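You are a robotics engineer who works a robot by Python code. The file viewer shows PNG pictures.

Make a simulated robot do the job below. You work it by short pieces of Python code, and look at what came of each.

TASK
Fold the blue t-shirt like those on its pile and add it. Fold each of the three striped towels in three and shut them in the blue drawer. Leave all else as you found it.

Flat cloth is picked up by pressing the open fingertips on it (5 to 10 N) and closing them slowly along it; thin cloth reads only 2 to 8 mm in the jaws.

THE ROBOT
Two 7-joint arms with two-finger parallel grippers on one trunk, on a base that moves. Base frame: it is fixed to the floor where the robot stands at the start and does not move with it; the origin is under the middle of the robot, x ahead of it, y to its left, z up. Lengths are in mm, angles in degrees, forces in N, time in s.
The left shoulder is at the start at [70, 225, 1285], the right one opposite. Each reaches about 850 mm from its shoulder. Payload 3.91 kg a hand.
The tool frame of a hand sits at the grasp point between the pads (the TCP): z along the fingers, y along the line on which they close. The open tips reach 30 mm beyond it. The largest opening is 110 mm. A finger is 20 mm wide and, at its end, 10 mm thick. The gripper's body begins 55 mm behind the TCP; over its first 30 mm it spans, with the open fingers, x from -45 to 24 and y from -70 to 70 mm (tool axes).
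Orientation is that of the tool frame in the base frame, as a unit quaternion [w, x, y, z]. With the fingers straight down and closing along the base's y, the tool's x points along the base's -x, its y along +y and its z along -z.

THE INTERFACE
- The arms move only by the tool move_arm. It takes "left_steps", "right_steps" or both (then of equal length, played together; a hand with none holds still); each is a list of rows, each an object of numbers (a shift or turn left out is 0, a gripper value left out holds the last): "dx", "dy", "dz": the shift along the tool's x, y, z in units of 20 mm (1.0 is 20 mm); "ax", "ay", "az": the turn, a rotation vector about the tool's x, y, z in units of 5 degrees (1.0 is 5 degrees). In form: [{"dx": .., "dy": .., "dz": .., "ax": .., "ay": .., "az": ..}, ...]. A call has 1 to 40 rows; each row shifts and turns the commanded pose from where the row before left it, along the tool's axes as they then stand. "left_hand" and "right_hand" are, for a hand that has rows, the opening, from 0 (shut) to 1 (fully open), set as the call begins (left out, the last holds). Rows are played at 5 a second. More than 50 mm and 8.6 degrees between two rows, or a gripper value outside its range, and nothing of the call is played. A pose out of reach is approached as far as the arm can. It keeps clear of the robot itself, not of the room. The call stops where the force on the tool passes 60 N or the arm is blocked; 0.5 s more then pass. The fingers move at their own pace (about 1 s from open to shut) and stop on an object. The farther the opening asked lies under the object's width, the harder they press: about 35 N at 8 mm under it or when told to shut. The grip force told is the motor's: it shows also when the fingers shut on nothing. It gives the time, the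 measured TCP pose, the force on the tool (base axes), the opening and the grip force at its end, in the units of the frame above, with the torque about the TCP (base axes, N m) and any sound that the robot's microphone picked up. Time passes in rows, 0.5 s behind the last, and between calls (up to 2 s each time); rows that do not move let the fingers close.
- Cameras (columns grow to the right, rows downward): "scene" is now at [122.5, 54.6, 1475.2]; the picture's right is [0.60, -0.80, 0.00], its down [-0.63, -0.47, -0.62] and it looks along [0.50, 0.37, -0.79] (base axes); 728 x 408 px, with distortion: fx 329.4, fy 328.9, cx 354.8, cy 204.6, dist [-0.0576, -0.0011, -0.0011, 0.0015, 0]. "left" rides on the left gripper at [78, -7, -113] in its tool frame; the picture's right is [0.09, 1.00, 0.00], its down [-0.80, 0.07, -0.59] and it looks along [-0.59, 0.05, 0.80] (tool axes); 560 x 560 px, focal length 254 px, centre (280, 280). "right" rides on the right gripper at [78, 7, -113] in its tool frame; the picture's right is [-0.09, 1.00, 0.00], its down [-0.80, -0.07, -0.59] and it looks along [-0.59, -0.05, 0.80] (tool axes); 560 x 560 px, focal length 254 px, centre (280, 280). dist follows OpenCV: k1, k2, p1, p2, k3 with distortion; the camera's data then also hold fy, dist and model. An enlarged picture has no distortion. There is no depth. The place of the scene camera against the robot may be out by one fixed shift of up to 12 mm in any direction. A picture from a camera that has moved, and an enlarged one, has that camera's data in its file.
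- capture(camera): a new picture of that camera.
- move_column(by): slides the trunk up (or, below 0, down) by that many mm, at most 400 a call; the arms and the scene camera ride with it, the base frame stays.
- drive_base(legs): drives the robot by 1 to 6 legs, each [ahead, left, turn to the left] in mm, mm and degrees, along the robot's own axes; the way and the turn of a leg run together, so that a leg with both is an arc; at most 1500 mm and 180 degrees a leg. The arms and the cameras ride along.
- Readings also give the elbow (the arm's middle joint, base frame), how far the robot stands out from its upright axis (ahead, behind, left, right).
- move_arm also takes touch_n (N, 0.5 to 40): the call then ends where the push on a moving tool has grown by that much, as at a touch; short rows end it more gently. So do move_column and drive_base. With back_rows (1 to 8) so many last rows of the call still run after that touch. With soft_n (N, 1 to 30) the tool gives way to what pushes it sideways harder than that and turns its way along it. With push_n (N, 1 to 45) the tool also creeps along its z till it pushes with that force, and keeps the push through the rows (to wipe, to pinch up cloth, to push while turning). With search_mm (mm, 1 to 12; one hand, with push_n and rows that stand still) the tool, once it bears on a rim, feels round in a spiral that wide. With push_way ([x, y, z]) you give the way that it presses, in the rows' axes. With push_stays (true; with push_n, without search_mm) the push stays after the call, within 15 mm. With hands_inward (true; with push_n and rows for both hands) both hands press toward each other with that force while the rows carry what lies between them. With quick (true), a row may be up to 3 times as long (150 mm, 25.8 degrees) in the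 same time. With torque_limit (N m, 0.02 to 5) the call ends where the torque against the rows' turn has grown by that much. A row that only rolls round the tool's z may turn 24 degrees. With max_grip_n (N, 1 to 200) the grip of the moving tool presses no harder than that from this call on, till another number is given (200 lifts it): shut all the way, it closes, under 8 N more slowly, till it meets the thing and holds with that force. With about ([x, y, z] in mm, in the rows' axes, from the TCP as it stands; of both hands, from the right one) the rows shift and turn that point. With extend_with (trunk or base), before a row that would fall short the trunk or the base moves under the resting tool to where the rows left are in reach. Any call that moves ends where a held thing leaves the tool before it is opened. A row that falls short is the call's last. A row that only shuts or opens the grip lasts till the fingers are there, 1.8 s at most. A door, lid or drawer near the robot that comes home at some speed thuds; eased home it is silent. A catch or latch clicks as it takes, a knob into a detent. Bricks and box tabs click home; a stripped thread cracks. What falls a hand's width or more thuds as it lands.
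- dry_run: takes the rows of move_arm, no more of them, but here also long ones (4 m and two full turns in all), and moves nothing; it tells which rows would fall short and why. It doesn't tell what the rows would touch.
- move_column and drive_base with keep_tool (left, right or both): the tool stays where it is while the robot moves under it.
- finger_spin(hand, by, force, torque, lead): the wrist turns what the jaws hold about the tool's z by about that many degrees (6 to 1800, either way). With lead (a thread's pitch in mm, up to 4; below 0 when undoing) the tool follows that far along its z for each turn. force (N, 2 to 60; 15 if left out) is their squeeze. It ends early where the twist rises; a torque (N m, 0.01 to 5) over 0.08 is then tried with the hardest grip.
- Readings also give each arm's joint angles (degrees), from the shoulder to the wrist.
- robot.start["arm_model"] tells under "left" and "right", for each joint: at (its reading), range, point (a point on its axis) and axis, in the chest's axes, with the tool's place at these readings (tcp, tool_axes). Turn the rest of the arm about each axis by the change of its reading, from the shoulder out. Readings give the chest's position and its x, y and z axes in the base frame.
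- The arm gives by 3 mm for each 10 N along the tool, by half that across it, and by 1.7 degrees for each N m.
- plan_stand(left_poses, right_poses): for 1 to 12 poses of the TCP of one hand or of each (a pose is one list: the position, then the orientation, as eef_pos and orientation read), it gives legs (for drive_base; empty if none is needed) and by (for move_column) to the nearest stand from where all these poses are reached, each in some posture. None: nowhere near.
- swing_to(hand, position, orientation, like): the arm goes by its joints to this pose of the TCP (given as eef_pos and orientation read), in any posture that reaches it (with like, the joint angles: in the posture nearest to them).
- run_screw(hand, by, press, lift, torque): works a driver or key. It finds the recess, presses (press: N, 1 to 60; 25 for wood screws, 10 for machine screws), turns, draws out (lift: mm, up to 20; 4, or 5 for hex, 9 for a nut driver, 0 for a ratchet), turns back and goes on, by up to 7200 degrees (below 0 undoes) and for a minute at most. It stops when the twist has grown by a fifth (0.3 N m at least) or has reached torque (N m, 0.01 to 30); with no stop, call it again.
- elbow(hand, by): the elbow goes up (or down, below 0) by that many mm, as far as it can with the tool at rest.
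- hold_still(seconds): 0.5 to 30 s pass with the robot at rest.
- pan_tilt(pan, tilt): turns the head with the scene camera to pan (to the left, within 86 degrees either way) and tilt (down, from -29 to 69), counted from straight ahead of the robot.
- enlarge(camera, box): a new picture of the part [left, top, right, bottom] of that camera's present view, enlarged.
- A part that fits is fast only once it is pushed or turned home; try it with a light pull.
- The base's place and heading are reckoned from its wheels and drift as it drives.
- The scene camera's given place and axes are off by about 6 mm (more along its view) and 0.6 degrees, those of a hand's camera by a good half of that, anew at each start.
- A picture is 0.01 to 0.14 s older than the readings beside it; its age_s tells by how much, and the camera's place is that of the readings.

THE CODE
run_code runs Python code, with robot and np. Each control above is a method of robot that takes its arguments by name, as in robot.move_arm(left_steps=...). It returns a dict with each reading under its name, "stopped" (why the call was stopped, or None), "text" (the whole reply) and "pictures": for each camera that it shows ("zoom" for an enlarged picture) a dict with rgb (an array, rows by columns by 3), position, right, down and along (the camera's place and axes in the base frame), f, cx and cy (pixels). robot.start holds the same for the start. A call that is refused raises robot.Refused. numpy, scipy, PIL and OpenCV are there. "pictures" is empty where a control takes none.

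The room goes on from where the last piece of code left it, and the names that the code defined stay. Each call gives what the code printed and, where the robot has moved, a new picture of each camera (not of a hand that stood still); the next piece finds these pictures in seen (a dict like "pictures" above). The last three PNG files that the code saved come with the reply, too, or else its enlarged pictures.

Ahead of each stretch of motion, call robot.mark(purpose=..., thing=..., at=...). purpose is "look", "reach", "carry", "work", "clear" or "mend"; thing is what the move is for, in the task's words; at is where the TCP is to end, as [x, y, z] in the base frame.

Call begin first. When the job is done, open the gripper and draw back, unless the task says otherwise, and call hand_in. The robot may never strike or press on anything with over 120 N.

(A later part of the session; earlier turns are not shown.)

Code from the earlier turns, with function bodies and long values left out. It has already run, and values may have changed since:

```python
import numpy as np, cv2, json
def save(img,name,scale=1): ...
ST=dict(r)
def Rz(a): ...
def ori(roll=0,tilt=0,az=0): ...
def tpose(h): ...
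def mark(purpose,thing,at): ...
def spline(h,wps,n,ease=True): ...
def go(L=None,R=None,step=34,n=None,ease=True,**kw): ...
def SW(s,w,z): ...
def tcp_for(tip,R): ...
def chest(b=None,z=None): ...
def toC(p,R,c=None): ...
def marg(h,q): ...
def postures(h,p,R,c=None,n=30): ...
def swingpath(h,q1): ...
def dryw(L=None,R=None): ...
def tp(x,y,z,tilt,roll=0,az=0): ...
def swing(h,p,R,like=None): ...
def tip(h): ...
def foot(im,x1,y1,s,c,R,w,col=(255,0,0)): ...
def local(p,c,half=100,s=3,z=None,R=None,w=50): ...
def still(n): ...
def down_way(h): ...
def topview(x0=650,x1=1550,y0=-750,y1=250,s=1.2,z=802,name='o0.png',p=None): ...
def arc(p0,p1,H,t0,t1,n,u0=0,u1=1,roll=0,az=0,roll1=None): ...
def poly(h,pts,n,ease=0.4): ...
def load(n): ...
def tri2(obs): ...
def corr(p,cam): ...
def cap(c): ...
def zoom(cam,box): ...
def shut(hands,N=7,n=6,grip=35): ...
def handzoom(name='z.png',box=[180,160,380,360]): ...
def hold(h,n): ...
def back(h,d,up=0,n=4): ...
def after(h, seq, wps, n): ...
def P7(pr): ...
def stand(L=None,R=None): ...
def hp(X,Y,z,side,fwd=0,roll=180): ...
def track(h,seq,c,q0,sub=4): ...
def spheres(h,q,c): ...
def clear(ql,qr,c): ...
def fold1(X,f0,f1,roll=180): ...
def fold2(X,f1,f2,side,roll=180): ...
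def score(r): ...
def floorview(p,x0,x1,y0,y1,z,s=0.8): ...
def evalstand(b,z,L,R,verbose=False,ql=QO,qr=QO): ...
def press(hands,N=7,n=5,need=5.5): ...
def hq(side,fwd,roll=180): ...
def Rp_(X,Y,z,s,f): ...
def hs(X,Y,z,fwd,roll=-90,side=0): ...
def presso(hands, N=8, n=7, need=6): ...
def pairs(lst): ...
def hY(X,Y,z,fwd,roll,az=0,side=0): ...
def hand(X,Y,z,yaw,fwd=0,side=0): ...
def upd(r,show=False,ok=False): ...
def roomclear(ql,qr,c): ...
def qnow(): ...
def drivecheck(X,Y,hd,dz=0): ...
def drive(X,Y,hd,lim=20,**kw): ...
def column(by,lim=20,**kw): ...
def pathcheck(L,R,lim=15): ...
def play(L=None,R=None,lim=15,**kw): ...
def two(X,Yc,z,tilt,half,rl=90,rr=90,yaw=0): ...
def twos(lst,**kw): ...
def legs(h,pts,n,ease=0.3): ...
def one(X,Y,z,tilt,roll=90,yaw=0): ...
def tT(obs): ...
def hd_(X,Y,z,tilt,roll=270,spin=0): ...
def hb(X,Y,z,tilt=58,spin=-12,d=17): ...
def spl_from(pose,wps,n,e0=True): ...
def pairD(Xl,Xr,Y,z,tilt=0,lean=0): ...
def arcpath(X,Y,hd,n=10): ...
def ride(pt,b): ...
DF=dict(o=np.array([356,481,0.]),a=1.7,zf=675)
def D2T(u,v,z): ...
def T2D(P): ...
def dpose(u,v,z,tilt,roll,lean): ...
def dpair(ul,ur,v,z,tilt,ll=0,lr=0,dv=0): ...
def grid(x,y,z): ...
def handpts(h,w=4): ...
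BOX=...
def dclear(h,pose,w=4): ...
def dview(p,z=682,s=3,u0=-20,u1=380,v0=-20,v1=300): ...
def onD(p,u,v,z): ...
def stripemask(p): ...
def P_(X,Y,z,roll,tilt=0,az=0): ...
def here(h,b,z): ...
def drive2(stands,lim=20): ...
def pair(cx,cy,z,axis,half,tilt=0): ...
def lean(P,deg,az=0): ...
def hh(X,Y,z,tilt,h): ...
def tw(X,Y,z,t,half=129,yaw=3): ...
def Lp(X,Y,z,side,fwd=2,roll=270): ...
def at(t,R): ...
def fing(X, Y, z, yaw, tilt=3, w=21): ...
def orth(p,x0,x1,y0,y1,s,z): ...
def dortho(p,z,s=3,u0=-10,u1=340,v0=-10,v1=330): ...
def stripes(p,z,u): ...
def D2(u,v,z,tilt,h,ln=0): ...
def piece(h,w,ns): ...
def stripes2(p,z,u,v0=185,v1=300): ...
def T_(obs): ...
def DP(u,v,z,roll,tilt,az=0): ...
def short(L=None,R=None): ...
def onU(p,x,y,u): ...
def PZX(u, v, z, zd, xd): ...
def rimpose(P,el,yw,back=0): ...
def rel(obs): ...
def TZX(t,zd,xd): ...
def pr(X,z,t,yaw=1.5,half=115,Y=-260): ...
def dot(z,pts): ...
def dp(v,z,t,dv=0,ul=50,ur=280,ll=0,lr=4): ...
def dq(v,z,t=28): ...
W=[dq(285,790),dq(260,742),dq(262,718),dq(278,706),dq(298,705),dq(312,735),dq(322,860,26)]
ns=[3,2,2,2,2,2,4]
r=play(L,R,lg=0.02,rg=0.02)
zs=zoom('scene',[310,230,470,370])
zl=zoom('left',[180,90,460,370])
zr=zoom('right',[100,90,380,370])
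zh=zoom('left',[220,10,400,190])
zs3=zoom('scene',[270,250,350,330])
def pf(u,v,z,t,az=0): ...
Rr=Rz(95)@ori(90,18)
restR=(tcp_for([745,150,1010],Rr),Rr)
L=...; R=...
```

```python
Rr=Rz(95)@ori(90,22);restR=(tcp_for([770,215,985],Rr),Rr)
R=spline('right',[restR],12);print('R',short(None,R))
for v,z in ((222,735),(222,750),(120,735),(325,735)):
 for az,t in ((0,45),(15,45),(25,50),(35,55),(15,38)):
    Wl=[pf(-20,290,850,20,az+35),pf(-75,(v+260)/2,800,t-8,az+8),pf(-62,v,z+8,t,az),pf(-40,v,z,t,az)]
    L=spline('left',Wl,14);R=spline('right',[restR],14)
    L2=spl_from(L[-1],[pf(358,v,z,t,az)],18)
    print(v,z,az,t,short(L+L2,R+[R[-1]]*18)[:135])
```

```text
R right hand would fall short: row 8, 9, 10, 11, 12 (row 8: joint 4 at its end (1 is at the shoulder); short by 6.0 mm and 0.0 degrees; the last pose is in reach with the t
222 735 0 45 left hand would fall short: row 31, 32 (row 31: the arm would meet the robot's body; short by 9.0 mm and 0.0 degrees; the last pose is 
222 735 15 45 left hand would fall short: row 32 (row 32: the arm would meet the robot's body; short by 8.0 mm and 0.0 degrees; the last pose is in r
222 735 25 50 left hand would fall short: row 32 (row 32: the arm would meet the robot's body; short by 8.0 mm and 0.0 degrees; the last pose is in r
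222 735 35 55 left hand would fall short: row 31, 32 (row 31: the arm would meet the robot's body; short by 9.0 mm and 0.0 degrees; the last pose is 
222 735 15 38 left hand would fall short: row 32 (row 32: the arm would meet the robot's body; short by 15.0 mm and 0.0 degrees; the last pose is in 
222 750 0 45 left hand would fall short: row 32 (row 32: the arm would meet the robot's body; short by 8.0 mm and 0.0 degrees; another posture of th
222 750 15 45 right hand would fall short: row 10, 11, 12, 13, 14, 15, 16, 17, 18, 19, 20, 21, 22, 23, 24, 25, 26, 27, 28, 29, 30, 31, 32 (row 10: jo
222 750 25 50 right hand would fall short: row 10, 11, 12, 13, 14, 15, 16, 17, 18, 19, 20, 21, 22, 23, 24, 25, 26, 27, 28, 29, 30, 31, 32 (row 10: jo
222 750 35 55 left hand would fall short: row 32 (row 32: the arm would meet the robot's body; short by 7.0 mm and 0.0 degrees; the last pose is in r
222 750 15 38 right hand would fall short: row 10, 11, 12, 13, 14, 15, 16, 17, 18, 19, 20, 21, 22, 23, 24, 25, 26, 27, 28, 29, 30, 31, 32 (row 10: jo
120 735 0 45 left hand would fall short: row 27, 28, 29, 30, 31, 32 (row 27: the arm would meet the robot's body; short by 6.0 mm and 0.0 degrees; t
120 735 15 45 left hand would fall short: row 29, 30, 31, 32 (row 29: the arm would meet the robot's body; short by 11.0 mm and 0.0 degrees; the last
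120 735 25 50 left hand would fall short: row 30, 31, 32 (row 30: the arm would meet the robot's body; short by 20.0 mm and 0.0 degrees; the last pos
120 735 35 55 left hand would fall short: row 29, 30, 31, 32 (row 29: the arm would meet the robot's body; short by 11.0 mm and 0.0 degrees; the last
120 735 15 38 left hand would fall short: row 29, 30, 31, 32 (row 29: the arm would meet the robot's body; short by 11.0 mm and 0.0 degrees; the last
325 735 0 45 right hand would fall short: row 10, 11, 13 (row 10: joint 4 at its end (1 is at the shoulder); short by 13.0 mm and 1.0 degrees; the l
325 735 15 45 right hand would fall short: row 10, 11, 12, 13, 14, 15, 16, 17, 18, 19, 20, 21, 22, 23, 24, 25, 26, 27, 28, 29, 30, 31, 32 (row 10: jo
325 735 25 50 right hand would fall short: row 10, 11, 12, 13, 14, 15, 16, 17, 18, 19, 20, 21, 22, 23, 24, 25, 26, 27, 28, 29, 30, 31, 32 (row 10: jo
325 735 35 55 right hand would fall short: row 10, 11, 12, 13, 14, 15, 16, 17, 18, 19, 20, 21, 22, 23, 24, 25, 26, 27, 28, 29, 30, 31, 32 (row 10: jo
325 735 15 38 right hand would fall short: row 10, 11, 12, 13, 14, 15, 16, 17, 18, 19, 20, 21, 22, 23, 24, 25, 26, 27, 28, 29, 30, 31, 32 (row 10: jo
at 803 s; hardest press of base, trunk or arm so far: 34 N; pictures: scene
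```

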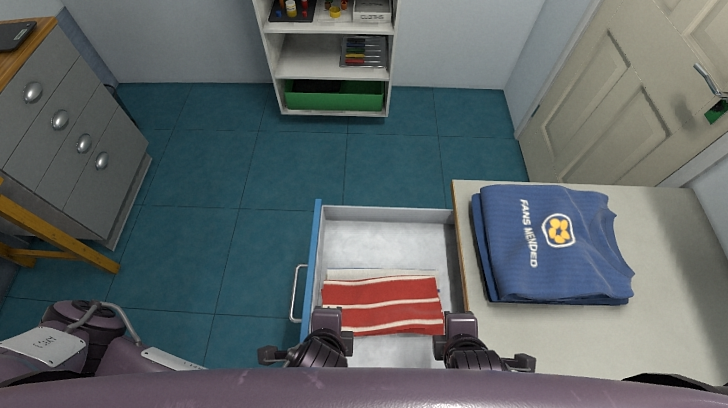

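```python
Rr=Rz(93)@ori(90,20);restR=(tcp_for([745,285,975],Rr),Rr)
R=spline('right',[restR],14);print('R',short(None,R))
for v,z in ((260,740),(285,740),(320,735)):
 for az,t in ((0,48),(15,48),(25,50)):
    Wl=[pf(-20,300,850,20,az+35),pf(-75,(v+300)/2,805,t-8,az+8),pf(-66,v,z+18,t,az),pf(-40,v,z,t,az)]
    L=spline('left',Wl,14)
    L2=spl_from(L[-1],[pf(360,v,z,t,az)],18)
    print(v,z,az,t,short(L+L2,R+[R[-1]]*18)[:135])
```

```text
R OK
260 740 0 48 OK
260 740 15 48 OK
260 740 25 50 OK
285 740 0 48 OK
285 740 15 48 OK
285 740 25 50 OK
320 735 0 48 OK
320 735 15 48 OK
320 735 25 50 OK
at 803 s; hardest press of base, trunk or arm so far: 34 N; pictures: scene
```

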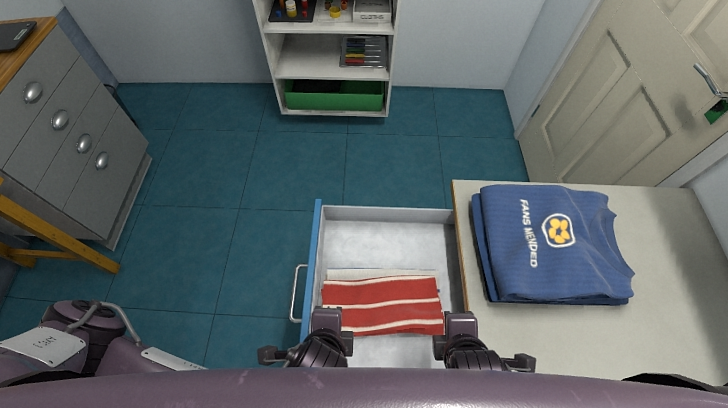

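```python
v,z,az,t=260,739,10,50
BOX['handle']=([-67,144,705],[-26,299,717])
Wl=[pf(-20,300,850,20,az+35),pf(-72,278,805,t-8,az+8),pf(-64,v,z+20,t,az),pf(-42,v,z,t,az)]
L=spline('left',Wl,14);R=spline('right',[restR],14)
print([dclear('left',p,0) for p in L]);print([dclear('right',p,0) for p in R[::3]])
print(dclear('left',pf(348,v,z,t,az),0))
mark('reach','blue drawer',Wl[-1][0])
r=play(L,R,rg=0.5);print(r['stopped'])
zs=zoom('scene',[250,200,470,370]);save(zs['rgb'],'s.png')
print(T2D(tip('left')))
```

```text
[{}, {}, {}, {}, {}, {}, {}, {}, {}, {}, {}, {'front': 37}, {'front': 29, 'handle': 32}, {'front': 8, 'handle': 14}]
[{}, {}, {}, {}, {}]
{'table': 8}
Traceback (most recent call last):
  File "code319", line 8, in <module>
    r=play(L,R,rg=0.5);print(r['stopped'])
  File "code89", line 10, in play
    pathcheck(L,R,lim);return _play(L,R,**kw)
                              ~~~~~^^^^^^^^^^
  File "code13", line 30, in play
    return upd(robot.move_arm(**a,**kw),show)
               ~~~~~~~~~~~~~~^^^^^^^^^^
Refused: row 6 steps farther than a row can; nothing moved
at 803 s; hardest press of base, trunk or arm so far: 34 N; pictures: scene
```

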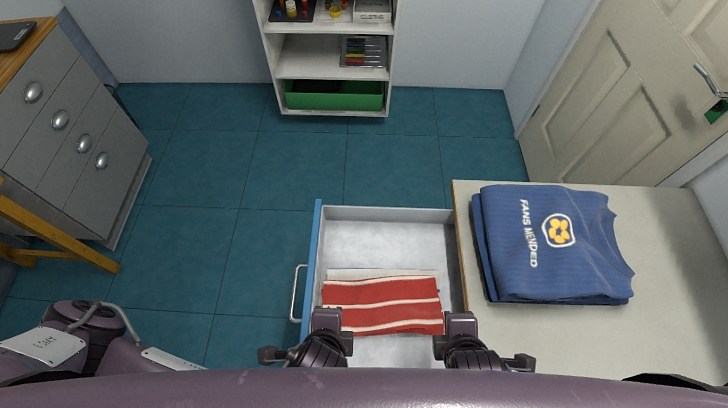

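```python
v,z,az,t=268,732,10,54
Wl=[pf(-20,300,850,20,az+35),pf(-72,282,800,t-8,az+8),pf(-64,v,z+20,t,az),pf(-42,v,z,t,az)]
L=spline('left',Wl,18);R=spline('right',[restR],18)
L2=spl_from(L[-1],[pf(358,v,z,t,az)],18);print(short(L+L2,R+[R[-1]]*18))
print([dclear('left',p,0) for p in L[-5:]],dclear('left',pf(348,v,z,t,az),0))
assert short(L+L2,R+[R[-1]]*18)=='OK'
mark('reach','blue drawer',Wl[-1][0])
r=play(L,R,rg=0.5);print(r['stopped'])
zs=zoom('scene',[250,200,470,370]);save(zs['rgb'],'s.png')
print(T2D(tip('left')))
```

```text
OK
[{}, {}, {'front': 33}, {'front': 27, 'handle': 21}, {'front': 8, 'handle': 7}] {'table': 15}
t 808.9 base(T) [503.  -82.9  95. ] chest z 1369.1 head [0.0, 59.9]
  left [315.4 203.6 749.6] z [0.79, 0.18, -0.59] x [-0.57, -0.14, -0.81] w 3.1 gf 0.2 F [-0.1  0.   3.2] q [-7, 21, -4, 58, -70, -5, -34] elb [ 168.  -57. 1088.]
  right [ 746.   274.6 1003.1] z [-0.02, 0.34, -0.94] x [1.0, 0.05, -0.0] w 54.9 gf 0.1 F [-0.3 -1.8 -0.1] q [-10, 74, -15, 136, -65, -42, 37] elb [1006.   36. 1281.]
None
[[-41.2 268.4 732. ]]
at 809 s; hardest press of base, trunk or arm so far: 34 N; pictures: scene, right, left, s.png
```

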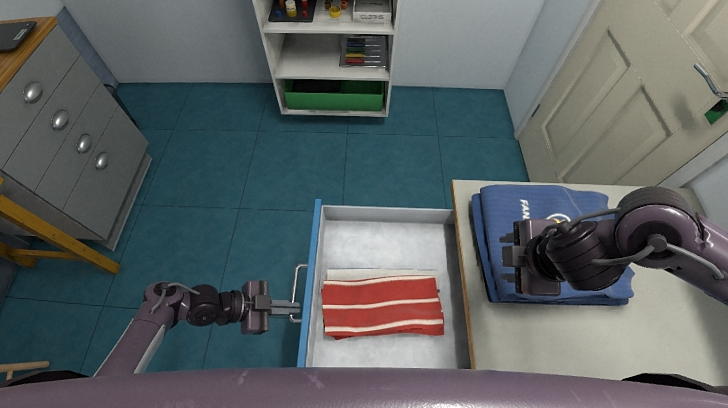

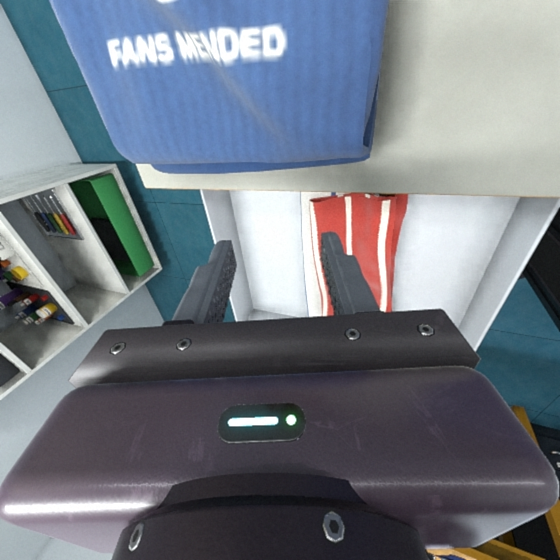

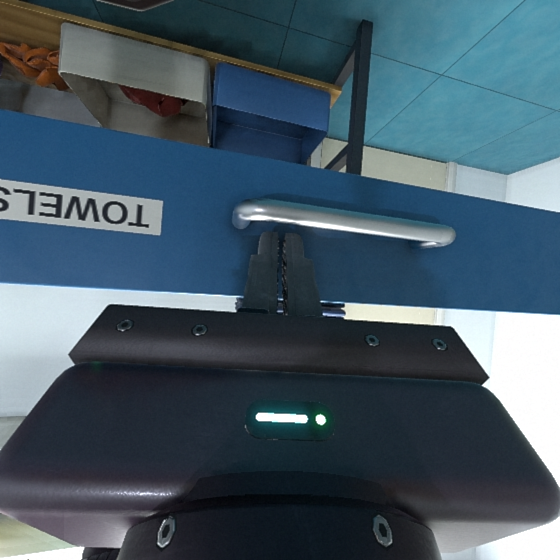

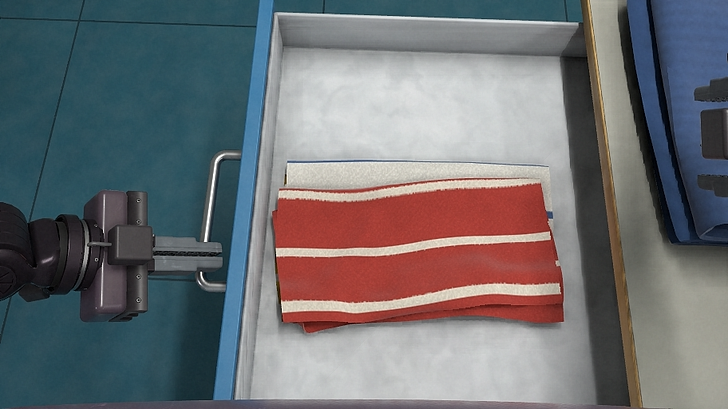

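```python
n=20;s=np.arange(1,n+1)/n;s=0.25*s+0.75*(0.5-0.5*np.cos(np.pi*s))
L=[pf(-42+(316+42)*k,v,z,t,az) for k in s]
print(short(L))
mark('work','blue drawer',pf(348,v,z,t,az)[0])
r=play(L,None);print(r['stopped'],r['text'][-300:])
zs=zoom('scene',[360,160,520,370]);save(zs['rgb'],'s.png')
print(T2D(tip('left')))
```

```text
OK
path clearance (wall, back, shelf) [849.  327.6  73. ]
t 813.7 base(T) [502.9 -82.9  95. ] chest z 1369.4 head [0.0, 59.9]
  left [671.2 221.8 749.7] z [0.79, 0.18, -0.59] x [-0.58, -0.13, -0.81] w 2.9 gf 0.0 F [-2.   2.9  2.4] q [0, -8, -37, 51, -31, -12, -29] elb [ 322.  -15. 1074.]
  right [ 746.5  274.2 1002.9] z [-0.02, 0.34, -0.94] x [1.0, 0.05, -0.0] w 54.9 gf 0.0 F [-0.7 -1.7 -0.2] q [-10, 74, -15, 136, -66, -43, 37] elb [1006.   36. 1280.]
None  x, y, heading: [500.4, 96.7, 115.3]
stands out: [380.0, 260.0, 280.0, 590.0]
chest position: [501.3, 99.7, 1369.4]
chest axes: [[-0.4298, 0.9029, -0.0022], [-0.9029, -0.4298, 0.0017], [0.0006, 0.0027, 1.0]]
head pan, tilt: [0.0, 59.9]
hardest press of base, trunk or arm so far: 34 N
stops so far: 3
[[315.  268.5 732. ]]
at 814 s; hardest press of base, trunk or arm so far: 34 N; pictures: scene, left, s.png
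```

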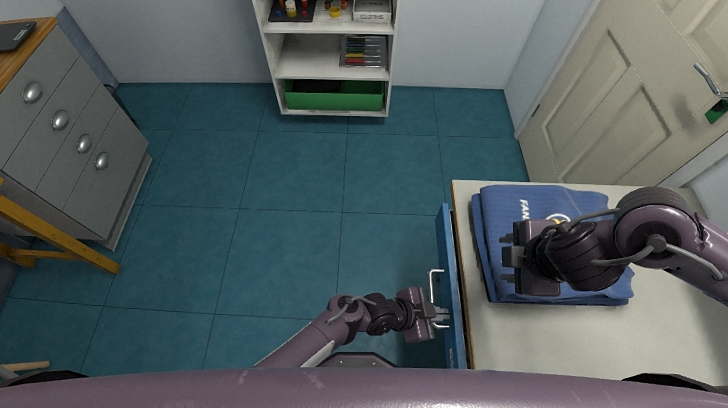

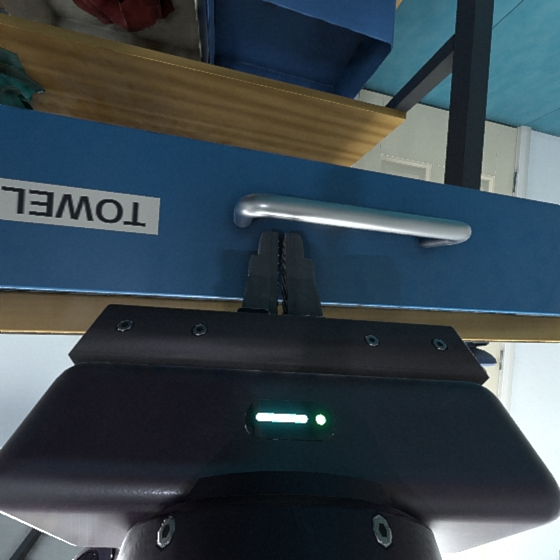

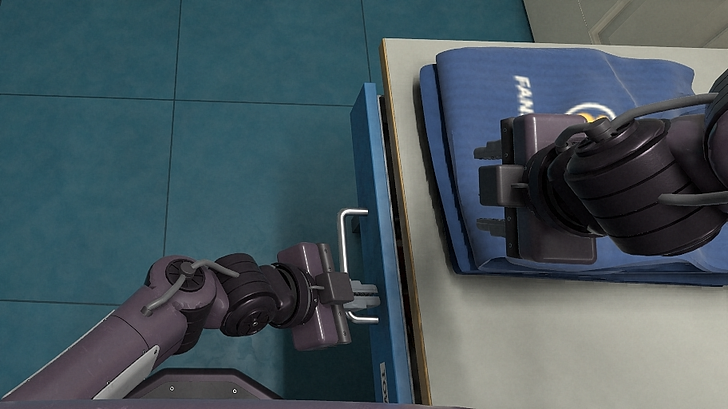

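```python
L=[pf(u,v,z,t,az) for u in np.r_[np.arange(321,341,5),np.arange(340,359,3)]]
print(short(L))
mark('work','blue drawer',pf(348,v,z,t,az)[0])
r=play(L,None,touch_n=11);print(r['stopped']);print(r['text'][:900])
zs=zoom('scene',[360,160,520,370]);save(zs['rgb'],'s.png')
print(T2D(tip('left')))
```

```text
OK
path clearance (wall, back, shelf) [876.6 326.5  73.1]
heard: thud|stopped in row 11 (left hand): the force on the tool changed by as much as was asked; the commanded pose now lies on the row's line, as far along as the tool got
t 817.4 base(T) [503.  -82.9  94.9] chest z 1369.2 head [0.0, 59.9]
  left [704.2 223.3 749.7] z [0.79, 0.18, -0.58] x [-0.57, -0.13, -0.81] w 3.1 gf 0.3 F [-3.5  2.1  4. ] q [17, -4, -78, 47, -13, 2, 9] elb [ 304.   59. 1085.]
  right [ 746.3  274.  1003. ] z [-0.02, 0.34, -0.94] x [1.0, 0.05, -0.0] w 54.9 gf 0.0 F [-1.2 -1.6 -0.5] q [-10, 74, -15, 136, -66, -43, 37] elb [1006.   36. 1280.]
Traceback (most recent call last):
  File "code322", line 4, in <module>
    r=play(L,None,touch_n=11);print(r['stopped']);print(r['text'][:900])
  File "code89", line 10, in play
    pathcheck(L,R,lim);return _play(L,R,**kw)
                              ~~~~~^^^^^^^^^^
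  File "code13", line 30, in play
    return upd(robot.move_arm(**a,**kw),show)
  File "code88", line 8, in upd
    if r.get('stopped') and not ok: raise RuntimeError('STOPPED: '+str(r['stopped']))
                                    ^^^^^^^^^^^^^^^^^^^^^^^^^^^^^^^^^^^^^^^^^^^^^^^^^
RuntimeError: STOPPED: stopped in row 11 (left hand): the force on the tool changed by as much as was asked; the commanded pose now lies on the row's line, as far along as the tool got
at 817 s; hardest press of base, trunk or arm so far: 34 N; pictures: scene, left
```

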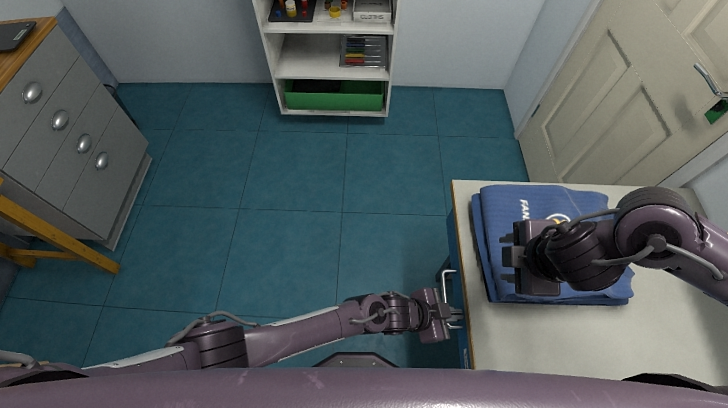

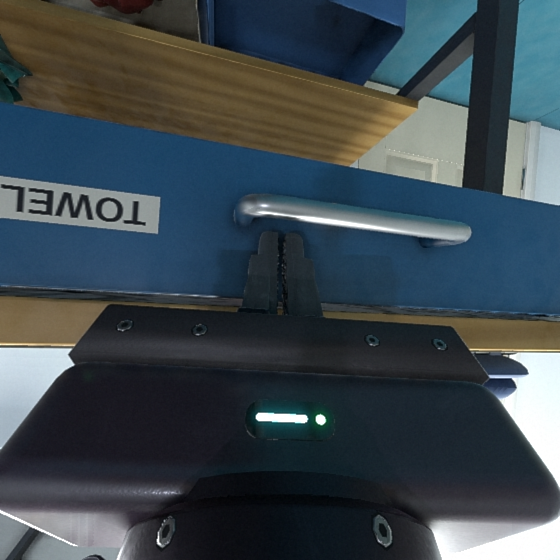

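```python
print(T2D(tip('left')));print(ST.get('text','')[:1500] if isinstance(ST,dict) else '')
zs=zoom('scene',[400,160,560,370]);save(zs['rgb'],'s.png')
zl=zoom('left',[0,160,280,440]);zl2=zoom('left',[280,160,560,440]);save(np.hstack([zl['rgb'],zl2['rgb']]),'z.png')
zr=zoom('right',[100,60,560,330]);save(zr['rgb'],'a.png')
```

```text
[[348.1 268.8 732.2]]
clock: 817.4
left_eef_pos: [583.0, 453.7, 749.7]
left_orientation: [0.437, -0.254, 0.853, 0.129]
left_wrist_force: [-4.0, 0.8, 4.0]
left_torque: [-0.4, 0.19, -0.37]
left_gripper_width: 3.1
left_gripper_force: 0.3
left_joint angles: [16.8, -3.7, -77.6, 46.6, -13.2, 2.3, 9.4]
left_elbow: [264.1, 161.0, 1085.0]
right_eef_pos: [604.9, 515.9, 1003.0]
right_orientation: [-0.17, 0.965, 0.199, -0.036]
right_wrist_force: [-0.6, -1.9, -0.5]
right_torque: [0.28, -0.25, -0.08]
right_gripper_width: 54.9
right_gripper_force: 0.0
right_joint angles: [-10.0, 74.0, -15.0, 136.3, -65.8, -42.6, 36.8]
right_elbow: [931.0, 383.0, 1280.0]
left joints allow a turn about the tool's z of: [150.0, -40.0]
trunk travel left (down, up): [-864.0, 76.0]
robot x, y, heading: [500.5, 96.8, 115.2]
stands out: [380.0, 260.0, 280.0, 590.0]
chest position: [500.9, 99.3, 1369.2]
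chest axes: [[-0.4297, 0.903, -0.002], [-0.903, -0.4297, 0.0013], [0.0003, 0.0023, 1.0]]
head pan, tilt: [0.0, 59.9]
heard: thud
hardest press of base, trunk or arm so far: 34 N
stops so far: 3
stopped in row 11 (left hand): the force on the tool changed by as much as was asked; the commanded pose now lies on the row's line, as far along as the tool got
at 817 s; hardest press of base, trunk or arm so far: 34 N; pictures: s.png, z.png, a.png
```

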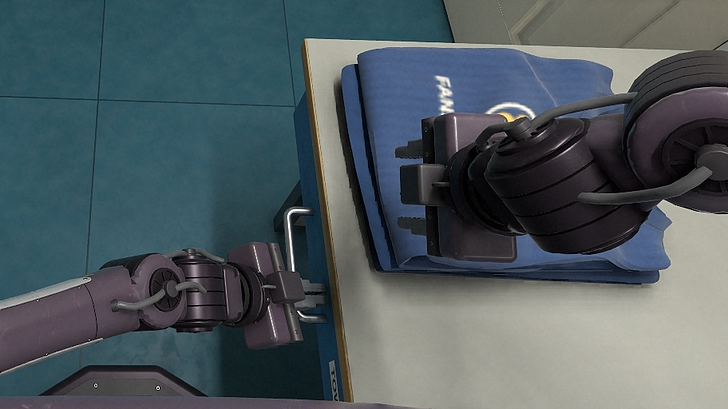

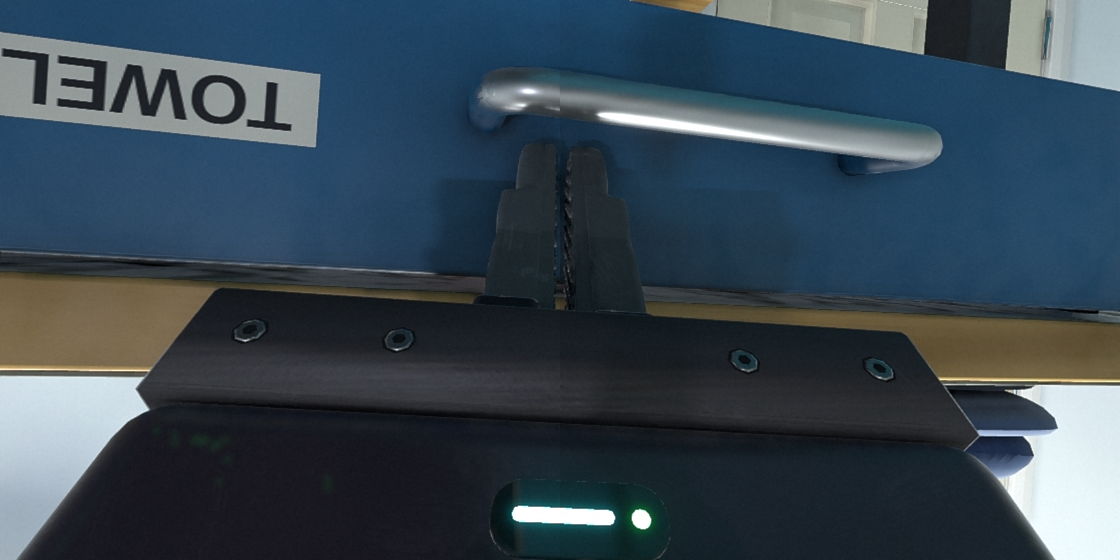

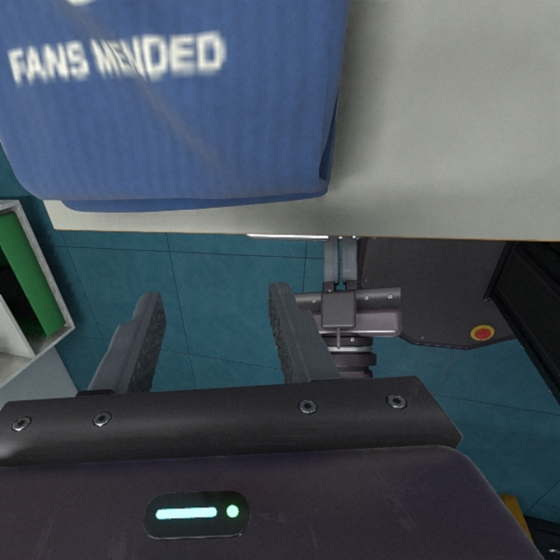

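```python
Wl=[pf(305,268,762,52,12),pf(215,258,830,42,22),pf(95,240,900,28,40)]
Rr2=Rz(93)@ori(90,20);restR2=(tcp_for([665,270,985],Rr2),Rr2)
L=spline('left',Wl,12);R=spline('right',[restR2],12)
print(short(L,R),T2D(L[0][0]+30*L[0][1][:,2]),T2D(L[1][0]+30*L[1][1][:,2]))
assert short(L,R)=='OK'
mark('clear','blue drawer',Wl[-1][0])
r=play(L,R,lg=0.8,rg=0.8);print(r['stopped'])
zs=zoom('scene',[420,160,660,370]);save(zs['rgb'],'s.png')
```

```text
OK [[333.9 268.8 741.7]] [[316.6 268.6 753.6]]
t 820.4 base(T) [503.  -82.9  95. ] chest z 1369.1 head [0.0, 59.9]
  left [463.4 234.  926.3] z [0.34, 0.33, -0.88] x [-0.64, -0.6, -0.47] w 87.5 gf 0.1 F [-1.2  2.2  3.1] q [5, 37, -52, 120, -38, -56, 50] elb [ 104.  -14. 1121.]
  right [ 665.8  260.3 1013. ] z [-0.02, 0.34, -0.94] x [1.0, 0.05, -0.0] w 87.9 gf 0.1 F [-1.9 -2.2 -0.8] q [49, 61, -74, 138, -83, -47, 72] elb [ 961.  154. 1267.]
None
at 820 s; hardest press of base, trunk or arm so far: 34 N; pictures: scene, right, left, s.png
```

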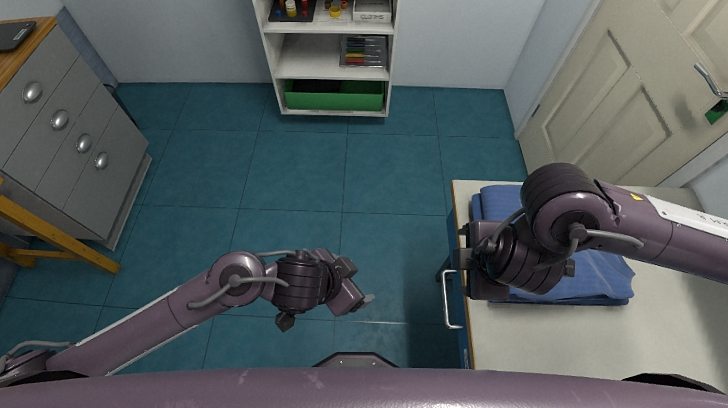

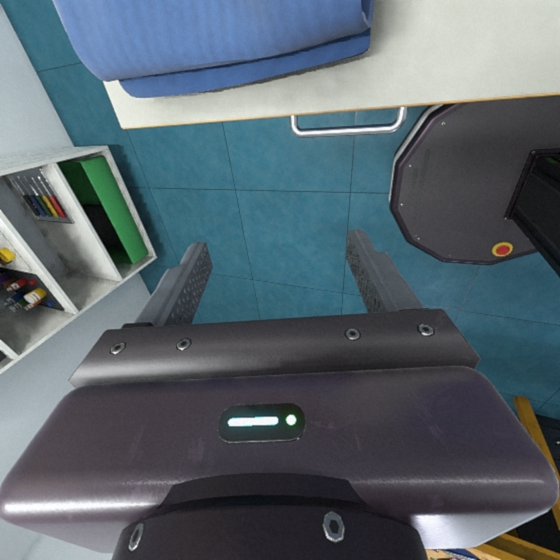

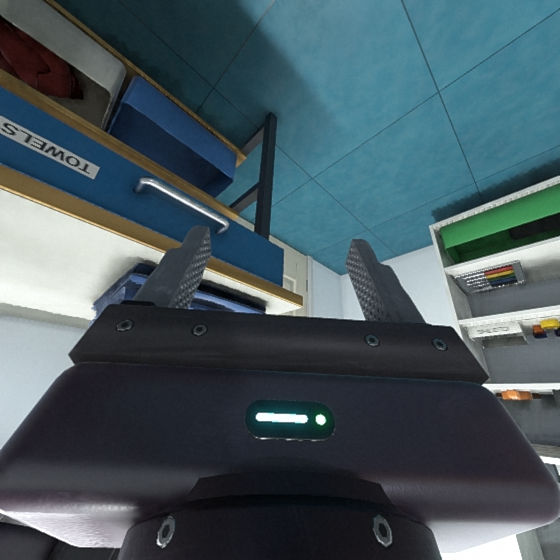

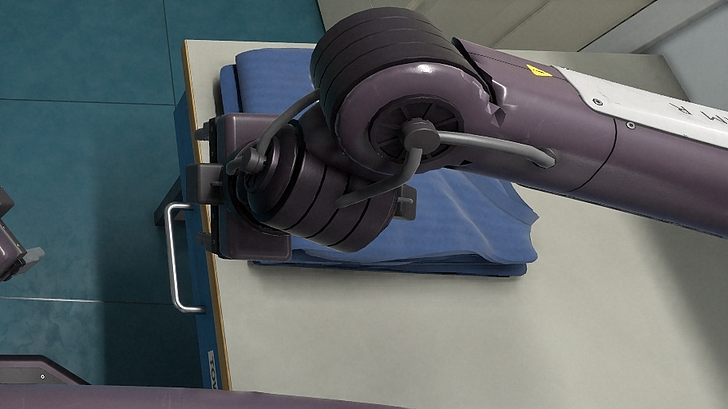

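```python
zr=zoom('right',[270,50,430,210]);zl=zoom('left',[0,60,320,380])
save(np.hstack([dview(zr,711,3,280,380,110,330),dview(zs,711,3,280,380,110,330)]),'c.png');save(zl['rgb'][::-1,::-1].copy(),'a.png')
```

```text
at 820 s; hardest press of base, trunk or arm so far: 34 N; pictures: c.png, a.png
```

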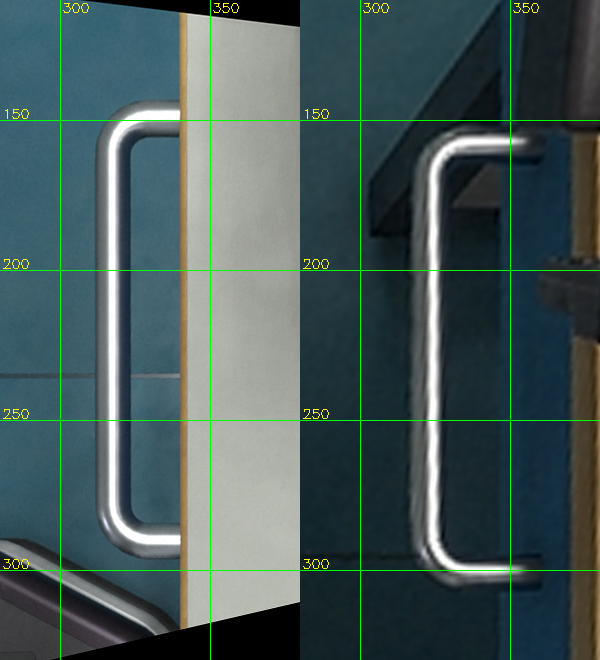

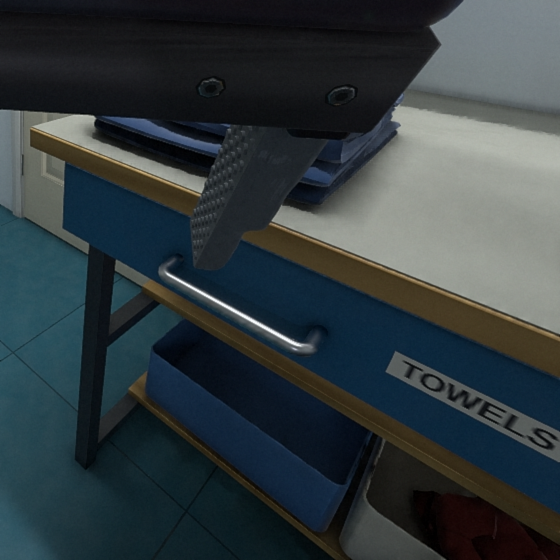

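Request:
hand_in()

```text
Handed in.
```

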